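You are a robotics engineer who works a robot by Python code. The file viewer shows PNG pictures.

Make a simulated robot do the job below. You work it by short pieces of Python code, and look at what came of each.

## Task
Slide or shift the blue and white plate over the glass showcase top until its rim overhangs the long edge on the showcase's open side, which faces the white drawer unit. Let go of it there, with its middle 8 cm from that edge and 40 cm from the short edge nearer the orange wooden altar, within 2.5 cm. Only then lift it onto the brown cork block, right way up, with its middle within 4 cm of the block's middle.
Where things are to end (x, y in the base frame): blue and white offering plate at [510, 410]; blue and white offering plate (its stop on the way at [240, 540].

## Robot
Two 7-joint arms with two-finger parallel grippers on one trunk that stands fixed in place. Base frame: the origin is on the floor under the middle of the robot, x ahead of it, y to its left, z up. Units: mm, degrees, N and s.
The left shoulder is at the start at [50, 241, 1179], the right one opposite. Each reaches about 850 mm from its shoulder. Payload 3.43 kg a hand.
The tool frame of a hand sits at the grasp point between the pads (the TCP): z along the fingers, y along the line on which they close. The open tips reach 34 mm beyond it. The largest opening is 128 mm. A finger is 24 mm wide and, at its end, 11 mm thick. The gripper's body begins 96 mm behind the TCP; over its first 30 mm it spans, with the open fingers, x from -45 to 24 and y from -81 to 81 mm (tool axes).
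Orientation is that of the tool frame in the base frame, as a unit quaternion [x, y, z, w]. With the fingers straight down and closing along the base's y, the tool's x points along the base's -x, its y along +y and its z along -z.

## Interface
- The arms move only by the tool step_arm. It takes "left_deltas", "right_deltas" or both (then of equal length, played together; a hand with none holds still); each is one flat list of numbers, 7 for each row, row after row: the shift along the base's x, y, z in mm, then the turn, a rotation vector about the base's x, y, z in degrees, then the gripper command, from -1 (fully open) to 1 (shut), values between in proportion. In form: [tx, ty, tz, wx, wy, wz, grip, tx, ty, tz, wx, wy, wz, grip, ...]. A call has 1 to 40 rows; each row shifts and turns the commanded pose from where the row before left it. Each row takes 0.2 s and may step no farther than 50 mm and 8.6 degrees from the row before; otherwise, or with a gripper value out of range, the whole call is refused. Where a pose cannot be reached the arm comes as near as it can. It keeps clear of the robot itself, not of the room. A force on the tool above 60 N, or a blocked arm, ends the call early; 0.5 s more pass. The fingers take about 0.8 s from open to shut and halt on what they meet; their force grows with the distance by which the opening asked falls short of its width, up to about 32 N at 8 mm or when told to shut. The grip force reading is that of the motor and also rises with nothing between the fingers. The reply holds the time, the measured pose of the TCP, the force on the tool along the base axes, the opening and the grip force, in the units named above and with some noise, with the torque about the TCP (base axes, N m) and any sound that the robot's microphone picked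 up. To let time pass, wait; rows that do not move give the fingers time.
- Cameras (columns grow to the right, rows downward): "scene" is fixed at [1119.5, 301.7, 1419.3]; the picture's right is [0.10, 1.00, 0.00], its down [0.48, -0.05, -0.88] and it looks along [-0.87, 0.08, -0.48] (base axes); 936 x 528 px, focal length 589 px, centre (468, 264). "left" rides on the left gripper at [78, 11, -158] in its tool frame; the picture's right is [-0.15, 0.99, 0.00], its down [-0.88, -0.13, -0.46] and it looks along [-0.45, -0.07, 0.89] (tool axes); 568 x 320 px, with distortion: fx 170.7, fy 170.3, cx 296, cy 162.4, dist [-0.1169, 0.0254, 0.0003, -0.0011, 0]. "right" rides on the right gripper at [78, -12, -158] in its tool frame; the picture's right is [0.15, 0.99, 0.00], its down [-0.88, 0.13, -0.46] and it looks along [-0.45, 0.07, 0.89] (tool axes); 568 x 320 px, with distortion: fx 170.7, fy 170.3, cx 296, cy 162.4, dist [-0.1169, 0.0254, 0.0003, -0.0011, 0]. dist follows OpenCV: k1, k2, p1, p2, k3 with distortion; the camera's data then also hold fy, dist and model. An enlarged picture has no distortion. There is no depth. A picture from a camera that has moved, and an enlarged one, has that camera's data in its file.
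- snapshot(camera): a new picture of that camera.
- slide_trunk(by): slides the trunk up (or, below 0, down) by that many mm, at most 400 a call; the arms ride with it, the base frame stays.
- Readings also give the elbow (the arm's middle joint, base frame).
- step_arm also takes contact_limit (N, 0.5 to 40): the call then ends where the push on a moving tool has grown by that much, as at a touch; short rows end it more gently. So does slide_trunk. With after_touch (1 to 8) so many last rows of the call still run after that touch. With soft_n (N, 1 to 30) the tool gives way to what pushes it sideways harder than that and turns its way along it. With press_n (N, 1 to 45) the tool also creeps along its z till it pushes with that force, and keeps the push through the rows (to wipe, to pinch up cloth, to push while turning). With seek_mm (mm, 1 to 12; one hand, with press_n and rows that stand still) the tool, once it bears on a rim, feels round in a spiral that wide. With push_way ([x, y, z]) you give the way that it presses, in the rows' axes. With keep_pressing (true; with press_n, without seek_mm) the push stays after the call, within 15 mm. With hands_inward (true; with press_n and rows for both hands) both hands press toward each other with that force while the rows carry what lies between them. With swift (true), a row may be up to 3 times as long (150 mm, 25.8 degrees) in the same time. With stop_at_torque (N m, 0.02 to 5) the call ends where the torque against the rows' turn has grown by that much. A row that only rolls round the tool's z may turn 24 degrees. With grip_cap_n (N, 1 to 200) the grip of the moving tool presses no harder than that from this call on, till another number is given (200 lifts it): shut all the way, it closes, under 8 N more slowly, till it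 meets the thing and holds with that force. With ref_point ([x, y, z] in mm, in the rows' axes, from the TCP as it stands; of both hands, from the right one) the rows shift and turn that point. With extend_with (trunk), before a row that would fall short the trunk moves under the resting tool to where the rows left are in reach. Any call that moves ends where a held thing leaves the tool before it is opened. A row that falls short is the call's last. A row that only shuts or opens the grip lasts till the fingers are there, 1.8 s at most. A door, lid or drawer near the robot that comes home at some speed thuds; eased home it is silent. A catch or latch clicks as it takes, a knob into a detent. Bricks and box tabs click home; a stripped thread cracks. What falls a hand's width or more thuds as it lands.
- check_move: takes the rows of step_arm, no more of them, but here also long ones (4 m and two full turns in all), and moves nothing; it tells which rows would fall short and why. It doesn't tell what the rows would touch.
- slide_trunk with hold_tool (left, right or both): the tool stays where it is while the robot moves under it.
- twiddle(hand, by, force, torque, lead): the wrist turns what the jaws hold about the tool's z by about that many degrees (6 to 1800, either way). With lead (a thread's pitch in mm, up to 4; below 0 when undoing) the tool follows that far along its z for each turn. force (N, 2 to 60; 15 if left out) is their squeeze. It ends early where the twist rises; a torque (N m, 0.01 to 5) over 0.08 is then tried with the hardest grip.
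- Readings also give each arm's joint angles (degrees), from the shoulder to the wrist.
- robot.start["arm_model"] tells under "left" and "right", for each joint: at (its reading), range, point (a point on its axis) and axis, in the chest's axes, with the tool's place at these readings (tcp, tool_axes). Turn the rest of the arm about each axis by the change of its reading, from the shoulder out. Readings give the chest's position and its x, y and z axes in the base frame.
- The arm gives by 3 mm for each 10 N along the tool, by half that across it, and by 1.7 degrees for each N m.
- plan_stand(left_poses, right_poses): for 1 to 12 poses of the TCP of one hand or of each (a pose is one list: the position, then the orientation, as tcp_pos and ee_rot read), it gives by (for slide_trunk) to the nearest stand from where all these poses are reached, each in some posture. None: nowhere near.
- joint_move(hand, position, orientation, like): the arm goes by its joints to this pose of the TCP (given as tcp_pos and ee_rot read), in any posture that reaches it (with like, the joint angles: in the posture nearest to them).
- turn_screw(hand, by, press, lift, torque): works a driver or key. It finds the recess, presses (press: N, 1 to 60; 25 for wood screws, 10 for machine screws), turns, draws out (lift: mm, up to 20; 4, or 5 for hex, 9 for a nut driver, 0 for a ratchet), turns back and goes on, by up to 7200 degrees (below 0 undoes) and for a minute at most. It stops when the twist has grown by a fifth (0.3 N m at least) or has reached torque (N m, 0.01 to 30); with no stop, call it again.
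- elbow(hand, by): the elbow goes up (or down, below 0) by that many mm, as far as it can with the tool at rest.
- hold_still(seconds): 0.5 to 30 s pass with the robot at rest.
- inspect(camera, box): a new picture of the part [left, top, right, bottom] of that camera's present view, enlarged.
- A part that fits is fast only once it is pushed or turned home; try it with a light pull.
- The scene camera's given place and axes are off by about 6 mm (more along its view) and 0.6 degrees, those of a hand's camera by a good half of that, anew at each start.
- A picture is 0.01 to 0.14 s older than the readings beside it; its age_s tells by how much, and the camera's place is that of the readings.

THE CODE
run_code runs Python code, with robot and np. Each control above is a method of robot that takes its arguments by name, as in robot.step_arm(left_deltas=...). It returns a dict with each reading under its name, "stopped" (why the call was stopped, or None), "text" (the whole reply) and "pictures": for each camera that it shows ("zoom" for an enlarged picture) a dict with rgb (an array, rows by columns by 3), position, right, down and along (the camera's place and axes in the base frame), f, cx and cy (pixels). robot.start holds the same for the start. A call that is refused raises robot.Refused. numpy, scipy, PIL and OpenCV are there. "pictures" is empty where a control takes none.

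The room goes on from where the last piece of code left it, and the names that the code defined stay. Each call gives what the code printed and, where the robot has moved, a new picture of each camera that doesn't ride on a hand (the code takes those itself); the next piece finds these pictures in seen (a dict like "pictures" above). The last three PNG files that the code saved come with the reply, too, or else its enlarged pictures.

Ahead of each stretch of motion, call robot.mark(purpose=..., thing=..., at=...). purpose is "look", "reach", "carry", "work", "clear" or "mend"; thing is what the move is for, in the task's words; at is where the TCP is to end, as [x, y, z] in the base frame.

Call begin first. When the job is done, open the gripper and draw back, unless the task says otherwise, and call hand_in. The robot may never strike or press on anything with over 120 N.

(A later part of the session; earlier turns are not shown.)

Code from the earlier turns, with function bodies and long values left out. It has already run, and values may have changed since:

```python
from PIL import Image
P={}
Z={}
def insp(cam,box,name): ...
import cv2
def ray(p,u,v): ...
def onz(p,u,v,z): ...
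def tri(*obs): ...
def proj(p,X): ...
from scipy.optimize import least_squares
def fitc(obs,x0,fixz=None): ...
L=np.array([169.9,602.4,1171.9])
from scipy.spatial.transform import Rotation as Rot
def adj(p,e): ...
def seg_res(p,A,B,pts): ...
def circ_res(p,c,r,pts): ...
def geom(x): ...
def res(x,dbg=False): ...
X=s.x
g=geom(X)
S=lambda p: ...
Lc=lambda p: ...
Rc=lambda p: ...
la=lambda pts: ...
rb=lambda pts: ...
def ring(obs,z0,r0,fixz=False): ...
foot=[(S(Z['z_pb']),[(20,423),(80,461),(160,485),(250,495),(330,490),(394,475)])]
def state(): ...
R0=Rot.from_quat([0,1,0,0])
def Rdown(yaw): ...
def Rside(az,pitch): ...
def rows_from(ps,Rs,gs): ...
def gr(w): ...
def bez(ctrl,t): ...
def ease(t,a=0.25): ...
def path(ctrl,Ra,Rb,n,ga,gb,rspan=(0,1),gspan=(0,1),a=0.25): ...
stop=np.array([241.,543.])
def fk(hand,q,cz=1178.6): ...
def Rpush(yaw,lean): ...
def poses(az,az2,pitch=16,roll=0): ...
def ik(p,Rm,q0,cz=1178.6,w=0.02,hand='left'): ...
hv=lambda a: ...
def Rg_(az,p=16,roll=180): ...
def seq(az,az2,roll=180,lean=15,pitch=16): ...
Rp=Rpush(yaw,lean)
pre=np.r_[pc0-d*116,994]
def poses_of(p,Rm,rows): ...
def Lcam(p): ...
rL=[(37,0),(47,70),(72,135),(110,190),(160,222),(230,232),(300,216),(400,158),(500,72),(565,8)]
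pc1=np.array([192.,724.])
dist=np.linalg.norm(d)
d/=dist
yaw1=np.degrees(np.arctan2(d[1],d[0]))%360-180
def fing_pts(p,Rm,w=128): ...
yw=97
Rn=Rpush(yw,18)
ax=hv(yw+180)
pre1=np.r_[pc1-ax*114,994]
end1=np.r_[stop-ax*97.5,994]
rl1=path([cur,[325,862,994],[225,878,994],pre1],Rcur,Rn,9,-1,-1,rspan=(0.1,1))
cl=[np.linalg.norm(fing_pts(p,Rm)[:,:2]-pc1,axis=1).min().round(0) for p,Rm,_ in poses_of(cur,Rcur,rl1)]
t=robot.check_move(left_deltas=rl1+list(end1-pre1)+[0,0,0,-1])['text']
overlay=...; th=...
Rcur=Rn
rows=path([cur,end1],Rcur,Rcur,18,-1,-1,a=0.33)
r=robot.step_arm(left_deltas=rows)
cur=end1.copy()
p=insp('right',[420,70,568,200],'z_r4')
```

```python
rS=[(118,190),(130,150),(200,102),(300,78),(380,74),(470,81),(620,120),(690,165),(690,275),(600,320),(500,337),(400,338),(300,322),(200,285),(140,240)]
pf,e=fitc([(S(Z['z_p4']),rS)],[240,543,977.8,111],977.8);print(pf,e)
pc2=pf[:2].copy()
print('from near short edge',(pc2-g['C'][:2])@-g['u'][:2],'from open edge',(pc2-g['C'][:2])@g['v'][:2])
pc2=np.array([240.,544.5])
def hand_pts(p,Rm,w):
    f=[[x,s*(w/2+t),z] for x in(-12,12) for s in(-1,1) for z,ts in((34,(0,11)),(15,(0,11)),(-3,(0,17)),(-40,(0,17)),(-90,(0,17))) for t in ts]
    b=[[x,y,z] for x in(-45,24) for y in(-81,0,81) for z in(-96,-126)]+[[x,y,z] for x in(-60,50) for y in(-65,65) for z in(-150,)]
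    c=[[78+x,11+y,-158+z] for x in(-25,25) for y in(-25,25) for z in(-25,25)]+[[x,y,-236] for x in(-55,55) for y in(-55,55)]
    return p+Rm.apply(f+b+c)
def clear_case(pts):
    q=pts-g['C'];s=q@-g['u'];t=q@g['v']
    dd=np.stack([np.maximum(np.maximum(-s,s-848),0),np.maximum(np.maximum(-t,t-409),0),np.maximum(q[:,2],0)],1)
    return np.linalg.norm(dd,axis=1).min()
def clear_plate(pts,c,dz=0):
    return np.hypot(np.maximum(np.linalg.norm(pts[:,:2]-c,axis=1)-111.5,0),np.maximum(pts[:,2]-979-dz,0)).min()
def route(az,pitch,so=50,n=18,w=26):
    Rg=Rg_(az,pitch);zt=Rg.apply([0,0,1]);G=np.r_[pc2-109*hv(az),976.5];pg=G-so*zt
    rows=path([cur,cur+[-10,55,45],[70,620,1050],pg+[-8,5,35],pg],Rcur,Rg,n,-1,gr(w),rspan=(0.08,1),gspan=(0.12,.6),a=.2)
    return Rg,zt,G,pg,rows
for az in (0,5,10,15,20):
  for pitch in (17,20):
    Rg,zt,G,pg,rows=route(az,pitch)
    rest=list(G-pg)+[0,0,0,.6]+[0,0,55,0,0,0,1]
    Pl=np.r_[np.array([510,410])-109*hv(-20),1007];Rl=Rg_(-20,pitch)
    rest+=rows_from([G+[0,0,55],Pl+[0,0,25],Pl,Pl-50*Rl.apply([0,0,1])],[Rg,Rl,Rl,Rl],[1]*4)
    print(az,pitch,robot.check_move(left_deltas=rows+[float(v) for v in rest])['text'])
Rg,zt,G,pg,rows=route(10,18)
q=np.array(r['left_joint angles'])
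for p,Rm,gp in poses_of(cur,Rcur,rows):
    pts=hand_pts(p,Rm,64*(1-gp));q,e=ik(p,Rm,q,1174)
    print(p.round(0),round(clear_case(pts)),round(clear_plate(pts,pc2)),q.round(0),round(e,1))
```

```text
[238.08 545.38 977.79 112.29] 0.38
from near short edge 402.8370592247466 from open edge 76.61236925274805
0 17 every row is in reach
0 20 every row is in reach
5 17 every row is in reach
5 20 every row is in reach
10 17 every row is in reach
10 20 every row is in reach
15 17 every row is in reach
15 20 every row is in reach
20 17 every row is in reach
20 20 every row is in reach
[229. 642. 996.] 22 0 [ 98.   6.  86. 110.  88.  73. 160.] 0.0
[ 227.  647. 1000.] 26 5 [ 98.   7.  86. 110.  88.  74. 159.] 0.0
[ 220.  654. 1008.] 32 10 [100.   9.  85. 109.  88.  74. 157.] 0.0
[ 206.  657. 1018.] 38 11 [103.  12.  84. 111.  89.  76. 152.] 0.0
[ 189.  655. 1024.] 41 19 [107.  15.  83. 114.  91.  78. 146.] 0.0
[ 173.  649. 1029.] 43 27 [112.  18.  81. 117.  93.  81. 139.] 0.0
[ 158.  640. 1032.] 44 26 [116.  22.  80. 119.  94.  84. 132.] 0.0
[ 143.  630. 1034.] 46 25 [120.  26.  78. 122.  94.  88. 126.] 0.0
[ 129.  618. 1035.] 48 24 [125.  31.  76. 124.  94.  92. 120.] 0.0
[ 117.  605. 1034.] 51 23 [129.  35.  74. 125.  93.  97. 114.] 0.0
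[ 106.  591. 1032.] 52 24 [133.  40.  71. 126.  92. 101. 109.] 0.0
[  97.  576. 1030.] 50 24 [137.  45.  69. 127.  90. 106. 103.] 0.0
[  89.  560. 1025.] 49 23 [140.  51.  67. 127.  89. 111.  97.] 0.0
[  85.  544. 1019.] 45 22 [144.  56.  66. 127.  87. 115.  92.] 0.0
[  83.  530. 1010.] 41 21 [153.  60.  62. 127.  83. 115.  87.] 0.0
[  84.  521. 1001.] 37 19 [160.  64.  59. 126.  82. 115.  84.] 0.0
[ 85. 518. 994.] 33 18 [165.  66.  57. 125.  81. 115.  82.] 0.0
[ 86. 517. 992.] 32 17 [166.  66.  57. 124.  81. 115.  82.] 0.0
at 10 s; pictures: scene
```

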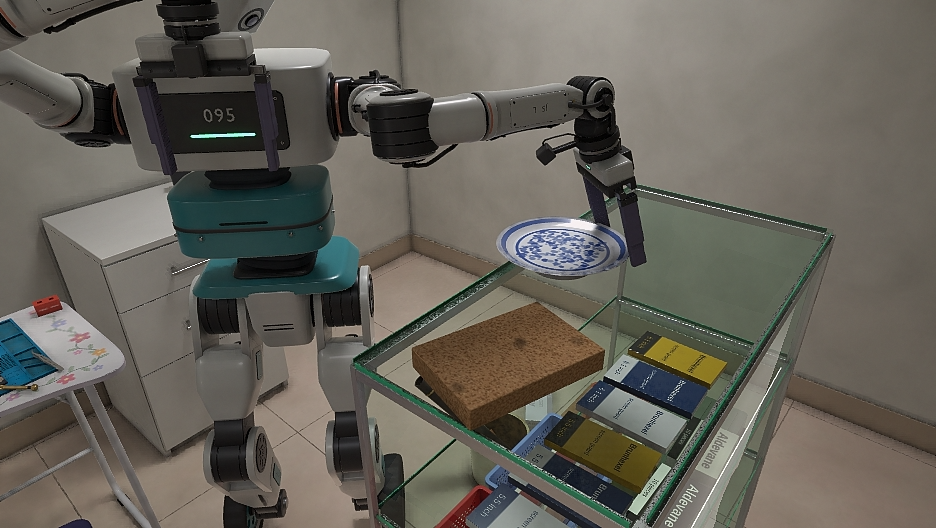

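```python
az,pitch=15,18
Rg=Rg_(az,pitch);zt=Rg.apply([0,0,1]);G=np.r_[pc2-109*hv(az),976.5];pg=G-52*zt
c1=cur+np.array([-8,24,26.])
rowsA=path([cur,cur+[-2,16,8],c1],Rcur,Rcur,3,-1,-1,a=.34)
rowsB=path([c1,c1+[-50,10,25],[65,610,1045],pg+[-6,5,30],pg],Rcur,Rg,16,-1,gr(28),gspan=(0.05,.55),a=.2)
cl=[(round(clear_case(hand_pts(p,Rm,w_))),round(clear_plate(hand_pts(p,Rm,w_),pc2))) for p,Rm,gp in poses_of(cur,Rcur,rowsA+rowsB) for w_ in [64*(1-gp)]]
t=robot.check_move(left_deltas=rowsA+rowsB+list(G-pg)+[0,0,0,.6])['text'];print(cl,t)
if t.startswith('every'):
    robot.mark(purpose='clear',thing='blue and white plate',at=[float(v) for v in c1])
    r=robot.step_arm(left_deltas=rowsA);print(r['stopped'],r['left_tcp_pos'])
    robot.mark(purpose='reach',thing='blue and white plate',at=[float(v) for v in pg])
    r=robot.step_arm(left_deltas=rowsB);print(r['text']);print(pg,Rg.as_quat())
    cur=pg.copy();Rcur=Rg
    p=robot.snapshot(camera='left')['pictures']['left'];P['l4']=p
    overlay(Lcam(p),pc2,'a.png')
    p=insp('scene',[430,180,660,310],'z_p5');overlay(S(p),pc2,'b.png',k=1)
```

```text
[(25, 5), (38, 19), (46, 23), (46, 23), (47, 22), (48, 25), (48, 30), (48, 34), (49, 32), (50, 30), (52, 28), (53, 27), (50, 26), (49, 24), (47, 23), (45, 22), (43, 21), (40, 20), (39, 19)] every row is in reach
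None [222.6, 664.7, 1019.2]
time_s: 14.1
left_tcp_pos: [85.8, 503.9, 992.8]
left_ee_rot: [0.642, -0.493, 0.356, -0.466]
left_force: [0.6, 0.2, -0.8]
left_wrist_torque: [0.04, 0.02, 0.0]
left_opening: 27.3
left_gripper_force: 0.0
left_joint angles: [167.4, 66.9, 54.4, 130.3, 82.4, 115.5, 78.4]
left_elbow: [60.7, 534.0, 1281.1]
right_tcp_pos: [303.4, 38.3, 1184.4]
right_ee_rot: [0.0, 1.0, 0.001, 0.0]
right_force: [0.1, -0.3, 0.7]
right_wrist_torque: [-0.01, 0.0, 0.02]
right_opening: 127.9
right_gripper_force: 0.1
right_joint angles: [118.0, 4.5, -72.0, 92.7, -59.8, 106.6, -82.7]
right_elbow: [321.2, -246.8, 1325.4]
left joints allow a turn about the tool's z of: [250.0, -90.0]
trunk travel left (down, up): [-345.0, 56.0]
chest position: [0.5, -1.8, 1173.5]
chest axes: [[1.0, 0.0, 0.0001], [0.0, 1.0, 0.0], [-0.0001, 0.0, 1.0]]
[ 86.94 503.49 992.57] [ 0.64 -0.49  0.36 -0.47]
z_p5 (528, 936, 3) {'position': array([1119.5,  301.7, 1419.3]), 'right': array([0.1, 1. , 0. ]), 'down': array([ 0.48, -0.05, -0.88]), 'along': array([-0.87,  0.08, -0.48]), 'f': 2393.9, 'cx': 155.3, 'cy': 341.2, 'age_s': 0.029}
at 14 s; pictures: scene, a.png, z_p5.png, b.png
```

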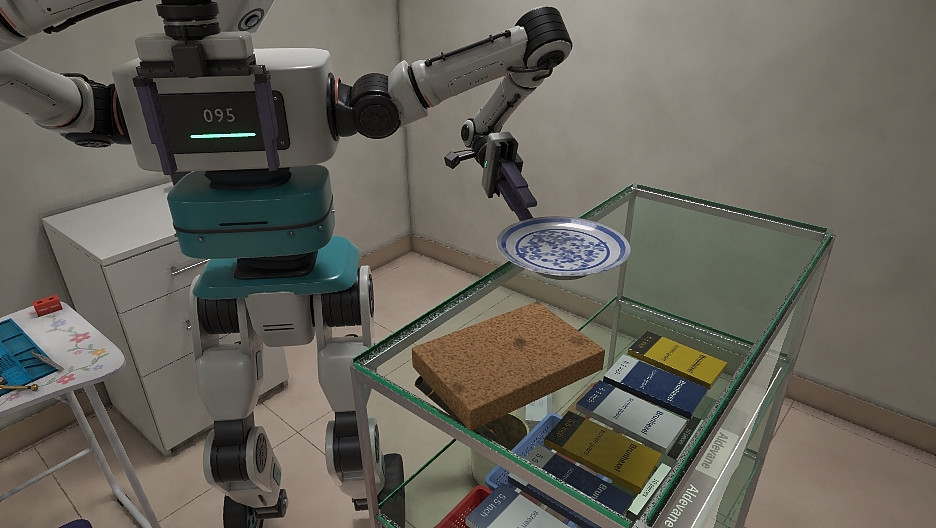

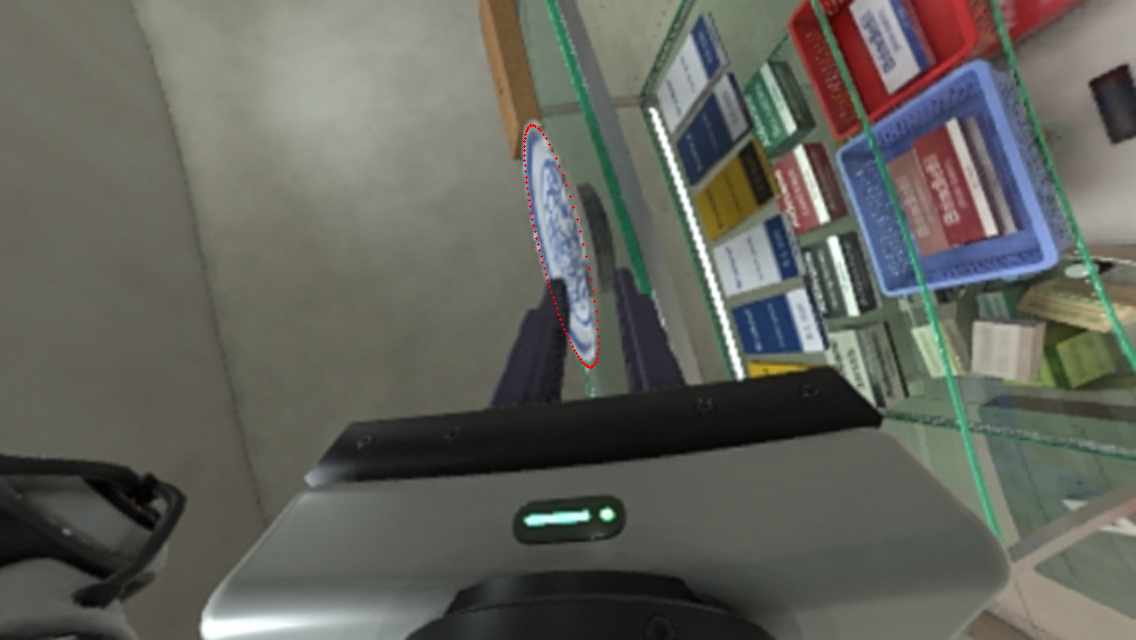

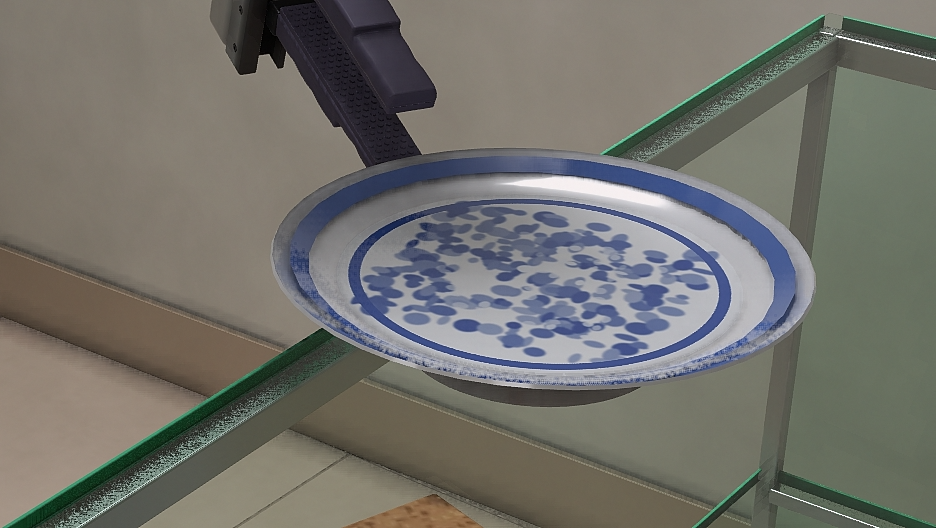

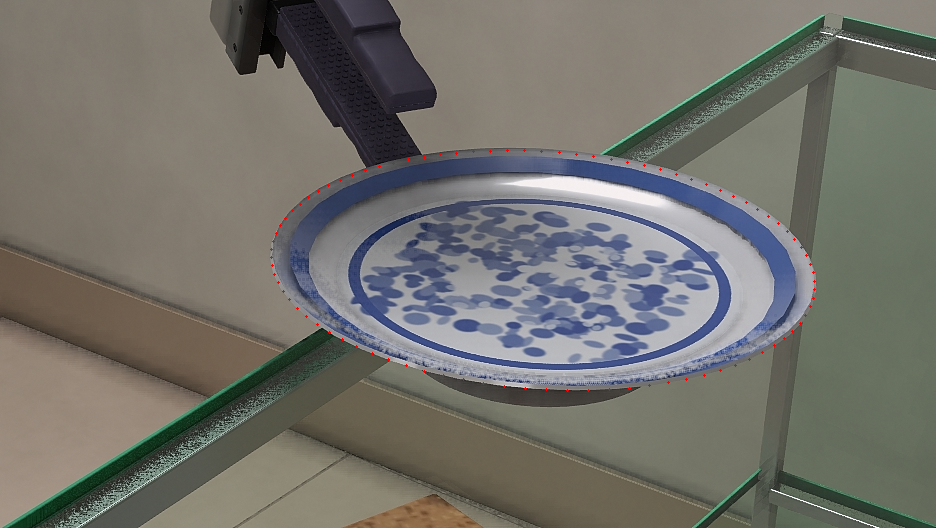

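```python
p=insp('left',[235,50,355,200],'z_l5')
def ov(p,name,k=3,crop=None,rot=True,rings=()):
    im=cv2.resize(p['rgb'],None,fx=k,fy=k,interpolation=cv2.INTER_CUBIC)
    def dots(C,col):
        for u in proj(p,C):
            if np.all(np.abs(u)<3000): cv2.circle(im,(int(round((u[0]+.5)*k-.5)),int(round((u[1]+.5)*k-.5))),1,col,-1)
    for c,R_,z,col in rings: dots(np.stack([c[0]+R_*np.cos(th),c[1]+R_*np.sin(th),np.full_like(th,z)],1),col)
    dots([g['C']-g['u']*s for s in range(100,700,8)],(255,255,0))
    Tm=np.array(r['left_tcp_pos']);Rm=Rot.from_quat(r['left_ee_rot']);w=r['left_opening']
    dots(Tm+Rm.apply([[x,s*(w/2+t),34] for x in(-12,12) for s in(-1,1) for t in(0,11)]),(0,255,255))
    I=Image.fromarray(im)
    if crop: I=I.crop([v*k for v in crop])
    I.save(name)
ov(Lcam(p),'a.png',k=4,crop=(170,0,400,319),rings=[(pc2,111.2,977.8,(255,0,0)),(pc2,56,938,(0,255,0))])
p=insp('left',[270,85,330,165],'z_l6')
Image.fromarray(p['rgb']).crop((150,0,420,319)).resize((1080,1276),Image.LANCZOS).rotate(-90,expand=True).save('b.png')
```

```text
z_l5 (319, 568, 3) {'position': array([ -41.1,  388.5, 1031.6]), 'right': array([-0.33,  0.06, -0.94]), 'down': array([-0.61,  0.75,  0.27]), 'along': array([ 0.72,  0.66, -0.21]), 'f': 342.6, 'cx': 285.6, 'cy': 241.9, 'age_s': 0.048}
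z_l6 (319, 568, 3) {'position': array([ -41.1,  388.5, 1031.6]), 'right': array([-0.33,  0.06, -0.94]), 'down': array([-0.61,  0.75,  0.27]), 'along': array([ 0.72,  0.66, -0.21]), 'f': 659.9, 'cx': 267.7, 'cy': 308.9, 'age_s': 0.048}
at 14 s; pictures: a.png, z_l6.png, b.png
```

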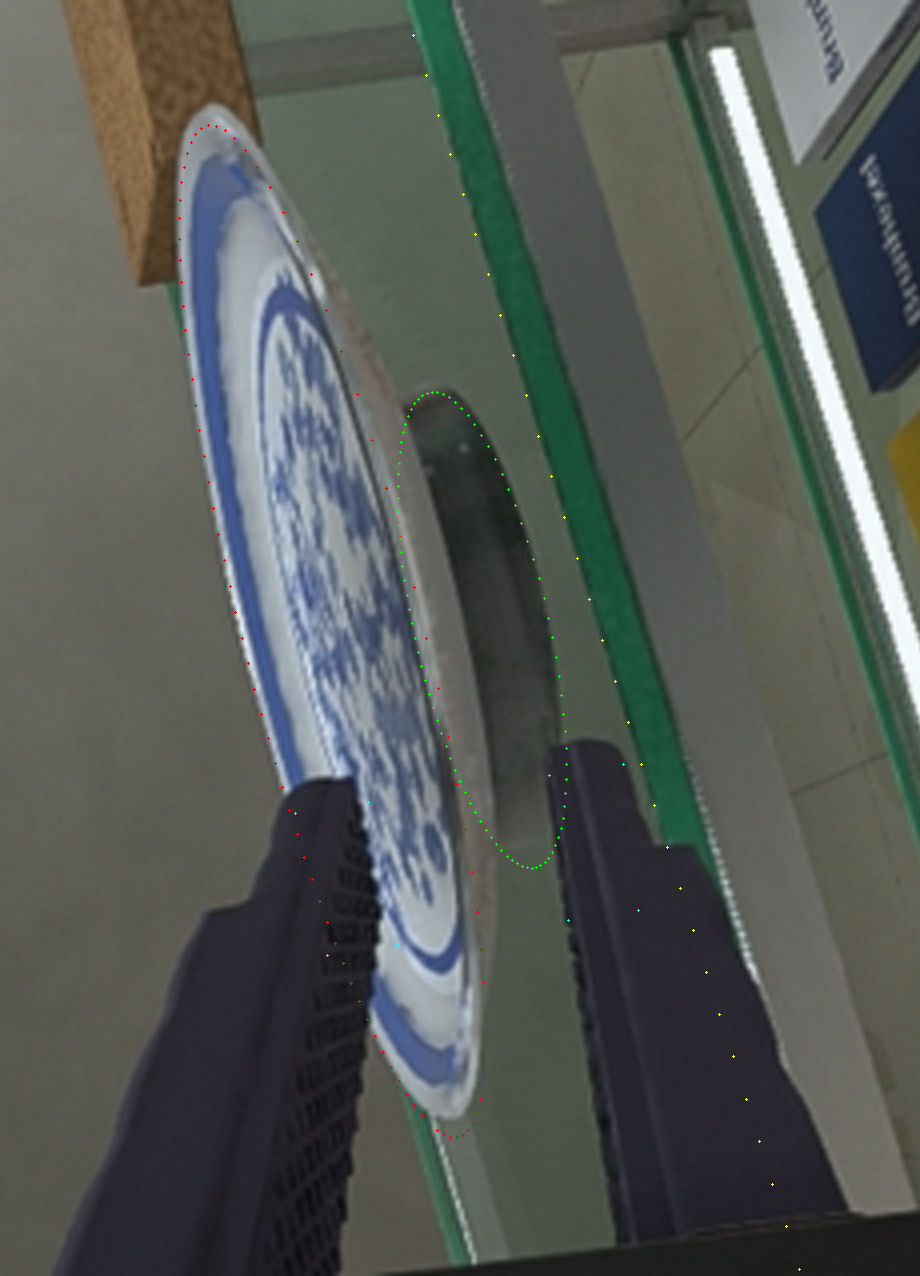

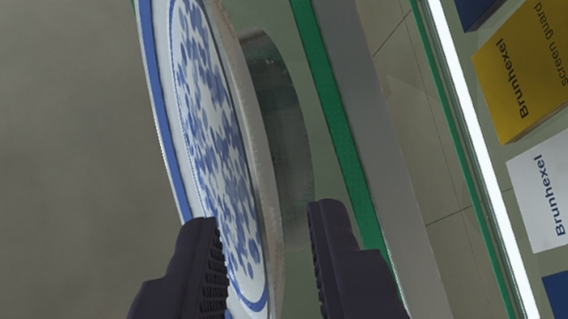

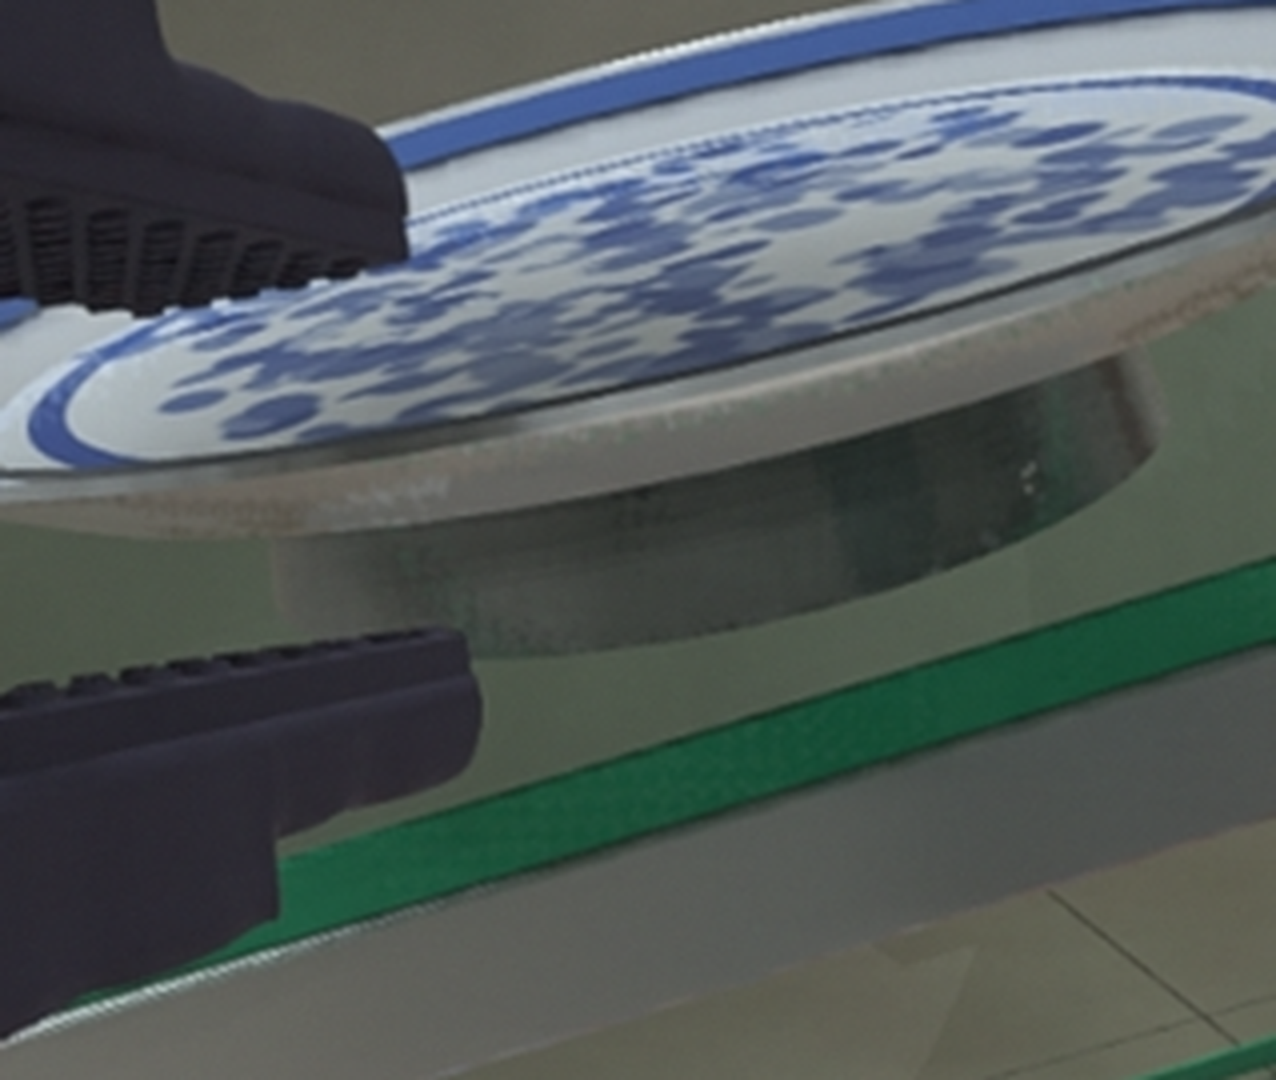

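```python
aa=lambda pts:[((x+.5)/4-.5+170,(y+.5)/4-.5) for x,y in pts]
Tm=np.array(r['left_tcp_pos']);Rm_=Rot.from_quat(r['left_ee_rot']);wm=r['left_opening']
M0=np.stack([P['left'][k] for k in('right','down','along')],1)
def Lx(p,x):
    T=np.stack([p['right'],p['down'],p['along']],1)@M0.T;return adj(p,np.r_[T@x[6:9],T@x[9:12]])
rim5=aa([(212,102),(178,200),(183,310),(205,465),(240,630),(282,790),(453,1118),(400,1075)])
rimS5=[(271,257),(300,205),(400,160),(500,148),(600,154),(700,178),(790,230),(816,280),(790,330),(700,373),(600,386),(500,383),(400,364),(320,325)]
def res2(x,dbg=False):
    o=res(x,True);g=geom(x);c=np.r_[x[34:36],x[26]];l5=Lx(Z['z_l5'],x)
    o['r5']=np.array(circ_res(l5,c,x[27],rim5))/.7
    o['f5']=np.array(circ_res(l5,np.r_[c[:2],x[23]],x[36],aa([(445,387),(500,460),(535,560),(557,680)])))/.7
    o['e5']=np.array(seg_res(l5,g['C']-150*g['u'],g['C']-450*g['u'],aa([(408,0),(520,400),(660,835)])))/.7
    o['t5']=(proj(l5,Tm+Rm_.apply([[12,wm/2,34],[12,-wm/2,34]]))-np.array(aa([(548,744),(355,777)]))).ravel()/np.array([.7,2,.7,2])
    o['t0']=(proj(Lx(Z['z_l2'],x),L+R0.apply([[12,64,34]]))-np.array(la([(722,282)]))).ravel()/2.5
    o['s5']=np.array(circ_res(adj(Z['z_p5'],x[:6]),c,x[27],rimS5))/2.5
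    o['fS']=np.array(circ_res(adj(Z['z_pb'],x[:6]),np.r_[x[24:26],x[23]],x[36],foot[0][1]))/4
    o['c1']=np.r_[np.array(circ_res(adj(Z['z_p3'],x[:6]),np.r_[x[37:39],x[26]],x[27],[(70,210),(82,172),(130,140),(200,114),(300,101),(400,102),(500,115),(600,138),(700,175),(770,222),(805,305),(770,350),(700,383),(600,400),(500,400),(400,390),(300,369),(200,334),(100,275)]))/4,np.array(circ_res(Lx(Z['z_l4'],x),np.r_[x[37:39],x[26]],x[27],rL))/2.5]
    return o if dbg else np.concatenate(list(o.values()))
s=least_squares(res2,np.r_[X,pc2,56,pc1],x_scale=np.r_[[5,5,5,.5,.5,.5]*3,np.ones(21)*5],loss='soft_l1');X2=s.x
print(X2[:18].reshape(3,6));print(X2[18:])
for k,v in res2(X2,True).items():print(k,v.round(1))
l5=Lx(Z['z_l5'],X2);und=aa([(330,275),(400,395),(432,490),(472,650),(490,770),(497,870),(490,970)])
for rk in (70,75,80,83,86,90):
    s=least_squares(lambda z:circ_res(l5,np.r_[X2[34:36],z[0]],rk,und[1:-1]),[962.]);print(rk,s.x,s.fun.round(1))
```

```text
[[-5.68  4.13  1.36 -0.44  0.4   0.13]
 [ 0.97  0.06  2.82  0.26 -0.1  -0.06]
 [ 2.1   2.45 -3.82 -0.17 -0.1  -0.17]]
[-126.37  804.25  -45.02  844.38  407.2   938.52  289.46  694.64  978.79
  111.04  511.56  410.52  117.41  203.7   138.39   30.57  240.92  544.82
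   55.08  194.42  724.56]
prior [-1.1  0.8  0.3 -1.   0.9  0.3  0.4  0.   1.1  0.9 -0.3 -0.2  0.8  1.
 -1.5 -0.6 -0.3 -0.6]
lf [ 0.3 -0.1 -0.5  0.1 -0.3 -0.6]
rf [ 1.  -0.3 -0.9  0.1  0.4 -0. ]
cs [-0.3  0.  -0.5  0.1 -0.3 -0. ]
es [-1.1  0.7]
cl [ 1.3  2.6  0.5  0.3 -0.5  0.5]
cr [2.5 1.4]
pS [-0.6  0.1  1.   0.  -0.1 -0.1  0.4  0.1 -0.1 -0.4 -0.5  0.1  0.7  0.7
  0.1 -0.2 -0.5 -0.4  0.1  0.7 -0.1]
pL [ 0.8  0.2  0.9  0.1 -0.1  0.7 -0.  -0.2  0.2  0.4]
pR [ 0.4  0.8 -0.1 -0.3 -0.  -0.5 -0.7  0.3  1.  -0.  -0.4 -0.4]
bS [ 0.6 -0.3 -0.4  0.1  0.7 -0.3 -0.3  0.  -0.5  1.   0.7  0.1 -0.4  0.2]
bR [-0.2 -1.1  0.2 -1.4]
r5 [-0.6  0.4 -0.  -0.2 -0.1 -0.5  0.4  1. ]
f5 [ 1.6 -0.1 -0.4 -0.2]
e5 [ 0.7 -2.6  0. ]
t5 [-0.3  1.3  3.5  0.4]
t0 [-0.4 -1.9]
s5 [-0.2  0.9  0.2 -0.2 -0.4 -0.7 -0.6 -0.6  0.3  0.3  0.6  0.1 -1.  -0.4]
fS [-0.7 -1.  -0.4  0.2  0.6 -0.2]
c1 [ 0.2 -0.6  0.2 -0.4 -0.3 -0.1  0.2  0.3  0.1  0.4  0.2 -0.3 -0.8 -0.7
 -0.2  0.1  0.3  0.5 -0.2  1.  -0.4 -0.2 -0.5  0.1  0.2 -0.   0.5  0.3
 -1.6]
70 [958.99] [-1.   0.2  0.7  0.6 -0.6]
75 [960.7] [-0.7  0.   0.3  0.5 -0.1]
80 [962.36] [-0.5 -0.1  0.   0.4  0.3]
83 [963.33] [-0.4 -0.2 -0.1  0.3  0.5]
86 [964.29] [-0.3 -0.3 -0.3  0.2  0.6]
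90 [965.55] [-0.1 -0.4 -0.4  0.2  0.8]
at 14 s; pictures: none, as the robot has not moved
```

```python
X=X2[:34].copy();g=geom(X2);pc2=X2[34:36].copy()
G=np.r_[pc2-108*hv(az),975.0]
rows=path([cur,G-25*zt,G],Rcur,Rcur,6,gr(28),gr(22),gspan=(0,.3),a=.33)
print(robot.check_move(left_deltas=rows)['text'])
robot.mark(purpose='reach',thing='blue and white plate',at=[float(v) for v in G])
r=robot.step_arm(left_deltas=rows);print(r['text'][:330]);print(G);cur=G.copy()
p=insp('left',[255,80,335,185],'z_l7')
Image.fromarray(p['rgb']).crop((130,0,440,319)).resize((930,957),Image.LANCZOS).rotate(-90,expand=True).save('b.png')
p=insp('scene',[470,190,650,292],'z_p6')
```

```text
every row is in reach
time_s: 15.6
left_tcp_pos: [137.2, 517.0, 973.9]
left_ee_rot: [0.642, -0.493, 0.357, -0.466]
left_force: [-1.0, 0.7, -0.4]
left_wrist_torque: [0.02, -0.01, -0.02]
left_opening: 21.5
left_gripper_force: 0.0
left_joint angles: [160.4, 63.7, 71.9, 132.4, 91.6, 108.0, 81.0]
left_elbow: [84.4, 530.3, 1288.9]
right_tcp_pos: [303.4, 38
[136.6  516.87 975.  ]
z_l7 (319, 568, 3) {'position': array([   9.1,  401.8, 1013.3]), 'right': array([-0.34,  0.06, -0.94]), 'down': array([-0.61,  0.75,  0.27]), 'along': array([ 0.72,  0.66, -0.21]), 'f': 502.1, 'cx': 286.9, 'cy': 251.7, 'age_s': 0.049}
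z_p6 (528, 936, 3) {'position': array([1119.5,  301.7, 1419.3]), 'right': array([0.1, 1. , 0. ]), 'down': array([ 0.48, -0.05, -0.88]), 'along': array([-0.87,  0.08, -0.48]), 'f': 3051.0, 'cx': -8.2, 'cy': 383.1, 'age_s': 0.03}
at 16 s; pictures: scene, z_l7.png, b.png, z_p6.png
```

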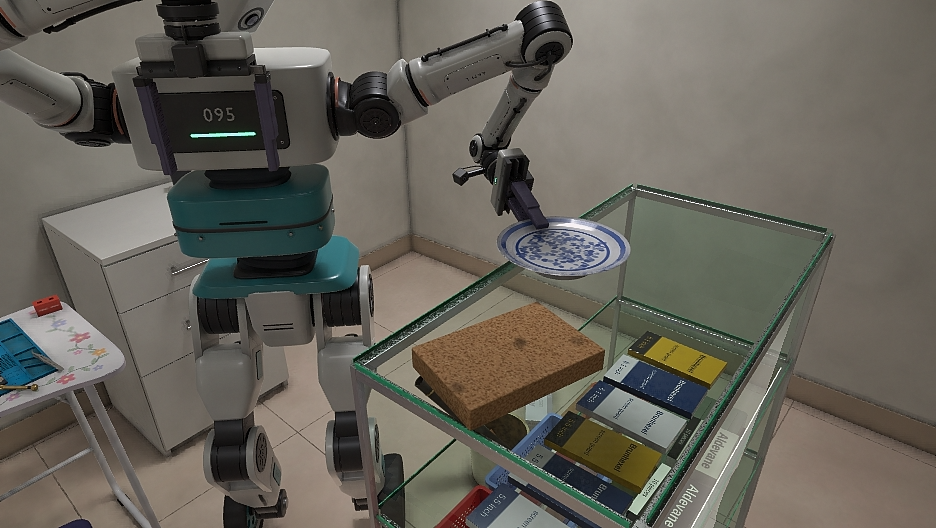

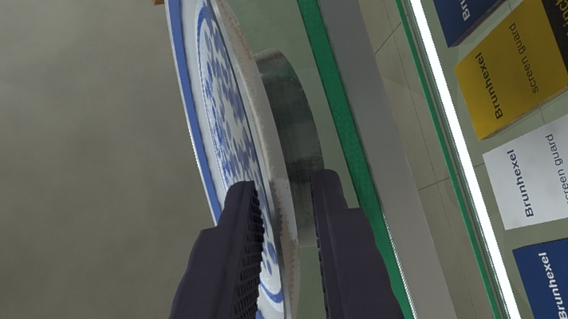

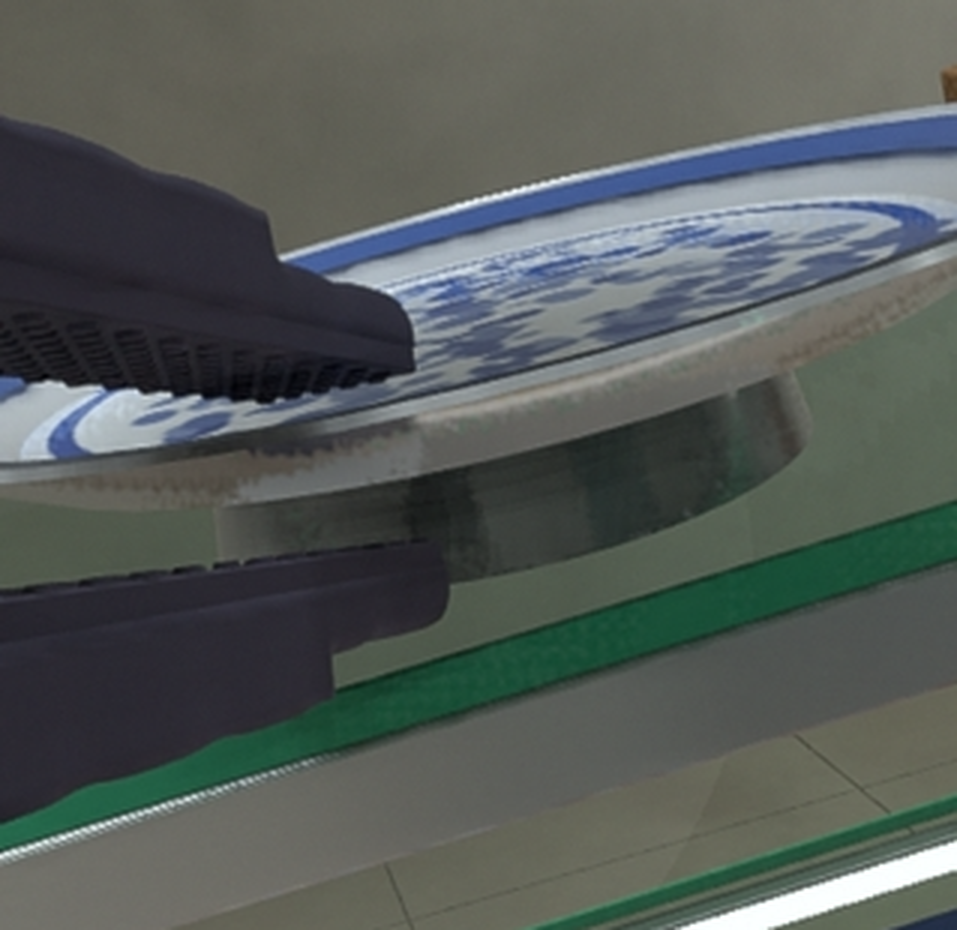

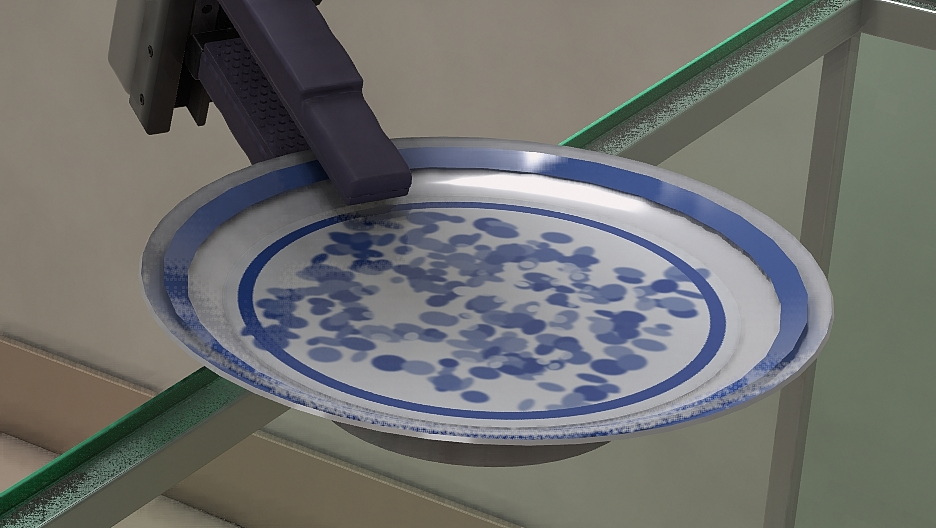

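```python
robot.mark(purpose='reach',thing='blue and white plate',at=[float(v) for v in G])
r=robot.step_arm(left_deltas=[0,0,0,0,0,0,1]);print(r['text'][:330])
p=insp('left',[255,80,335,185],'z_l8')
Image.fromarray(p['rgb']).crop((130,0,440,319)).resize((930,957),Image.LANCZOS).rotate(-90,expand=True).save('b.png')
p=insp('scene',[470,190,650,292],'z_p7')
```

```text
time_s: 17.2
left_tcp_pos: [136.8, 517.4, 974.0]
left_ee_rot: [0.645, -0.495, 0.355, -0.461]
left_force: [0.1, -0.5, -0.6]
left_mean force: [-0.19, -0.14, -0.35]
left_wrist_torque: [-0.1, 0.33, 0.0]
left_opening: 5.9
left_gripper_force: 31.7
left_joint angles: [160.1, 63.1, 71.9, 132.7, 91.6, 107.5, 81.4]
left_elbow: [85.4, 524.
z_l8 (319, 568, 3) {'position': array([  10. ,  401. , 1016.3]), 'right': array([-0.35,  0.06, -0.94]), 'down': array([-0.6 ,  0.75,  0.27]), 'along': array([ 0.72,  0.66, -0.22]), 'f': 502.1, 'cx': 286.9, 'cy': 251.7, 'age_s': 0.017}
z_p7 (528, 936, 3) {'position': array([1119.5,  301.7, 1419.3]), 'right': array([0.1, 1. , 0. ]), 'down': array([ 0.48, -0.05, -0.88]), 'along': array([-0.87,  0.08, -0.48]), 'f': 3051.0, 'cx': -8.2, 'cy': 383.1, 'age_s': 0.031}
at 17 s; pictures: scene, z_l8.png, b.png, z_p7.png
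```

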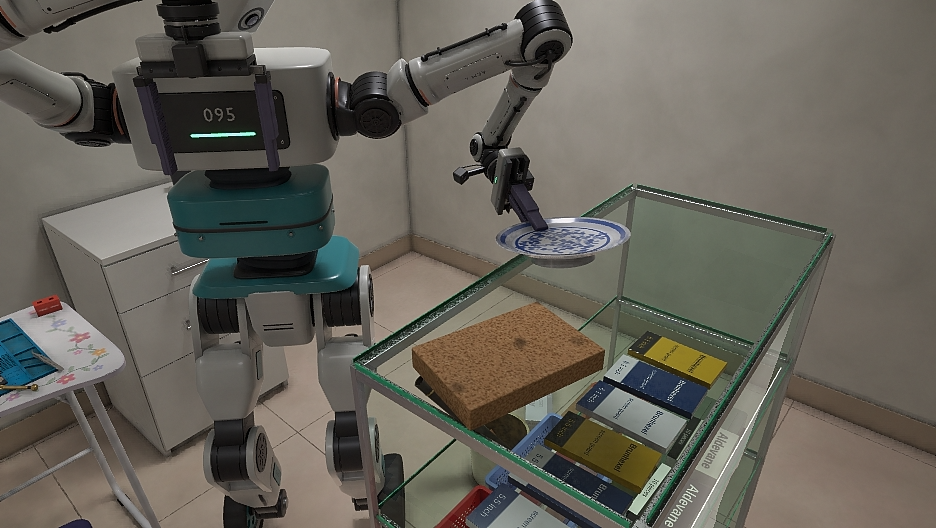

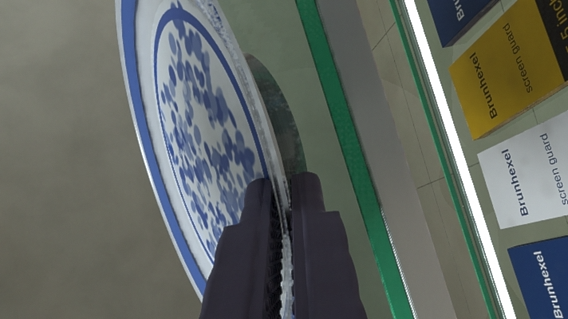

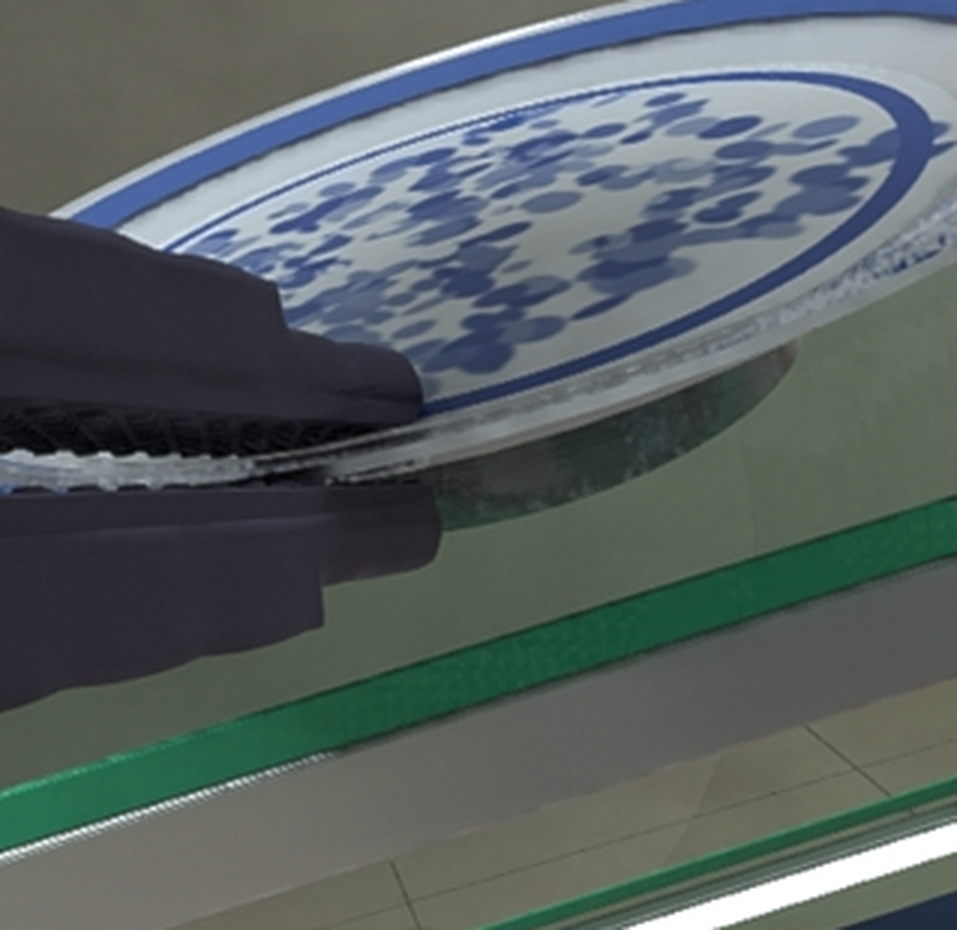

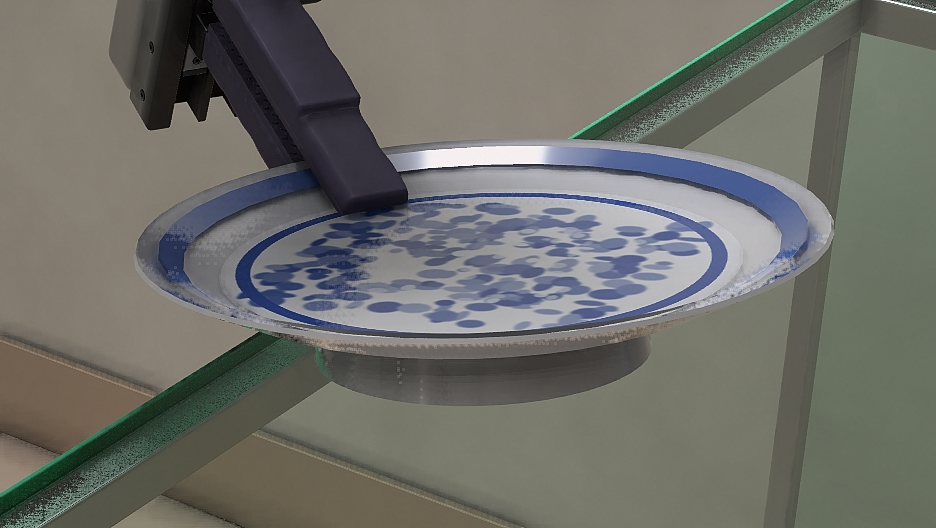

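```python
p8=insp('left',[235,45,355,200],'z_l9')
Image.fromarray(p8['rgb']).crop((170,0,400,319)).resize((920,1276),Image.LANCZOS).save('a.png')
def circ3(c,n,R_,N=1440):
    n=n/np.linalg.norm(n);a=np.cross(n,[0,1,0]);a/=np.linalg.norm(a);b=np.cross(n,a);t=np.linspace(0,2*np.pi,N)[:,None]
    return c+R_*(np.cos(t)*a+np.sin(t)*b)
def cres(p,C,pts):
    q=proj(p,C);out=[]
    for u in pts:
        d=np.linalg.norm(q-np.array(u),axis=1); i=min(max(d.argmin(),1),len(q)-2)
        t=q[i+1]-q[i-1]; t/=np.linalg.norm(t);out.append((np.array(u)-q[i])@np.array([t[1],-t[0]]))
    return np.array(out)
s7=S(Z['z_p7']);l8=Lx(Z['z_l8'],X2)
def fp(x):
    c=x[:3];n=np.array([x[3],x[4],1]);n/=np.linalg.norm(n)
    return np.r_[cres(s7,circ3(c,n,111),[(135,255),(160,215),(230,181),(400,146),(500,139),(600,143),(700,156),(800,187),(834,228),(800,268),(700,311),(600,331),(500,340),(400,338),(300,328),(200,306)])/3,
      cres(s7,circ3(c-40.3*n,n,55.3),[(330,378),(400,400),(480,405),(560,398),(630,375)])/3,
      cres(s7,circ3(c-9.6*n,n,79),[(235,272),(480,193),(600,201),(728,255)])/3,
      cres(l8,circ3(c,n,111),[(115,0),(121,70),(137,140),(165,225),(200,300)])/1.5]
s=least_squares(fp,[240,545,996,-.17,-.05],x_scale=[1,1,1,.01,.01]);print(s.x,s.fun.round(1))
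cP=s.x[:3];nP=np.array([s.x[3],s.x[4],1]);nP/=np.linalg.norm(nP)
print('tilt',np.degrees(np.arccos(nP[2])),'towards',np.degrees(np.arctan2(-nP[1],-nP[0])),'foot low',circ3(cP-40.3*nP,nP,55.3)[:,2].min())
```

```text
z_l9 (319, 568, 3) {'position': array([  10. ,  401. , 1016.3]), 'right': array([-0.35,  0.06, -0.94]), 'down': array([-0.6 ,  0.75,  0.27]), 'along': array([ 0.72,  0.66, -0.22]), 'f': 330.3, 'cx': 285.5, 'cy': 244.6, 'age_s': 0.017}
[238.84 543.17 994.1   -0.17  -0.06] [-0.2  0.1 -0.1 -0.4 -0.7 -0.1  0.2 -0.1 -0.2  1.  -0.2 -0.6 -0.6  0.2
  0.7  0.3  0.3  0.1 -0.1 -0.4 -0.3 -0.   0.3  1.4  0.2  0.6 -0.3 -0.2
 -0.3 -0.2]
tilt 10.272570563284063 towards 18.194777676092173 foot low 944.5877742448387
at 17 s; pictures: z_l9.png, a.png
```

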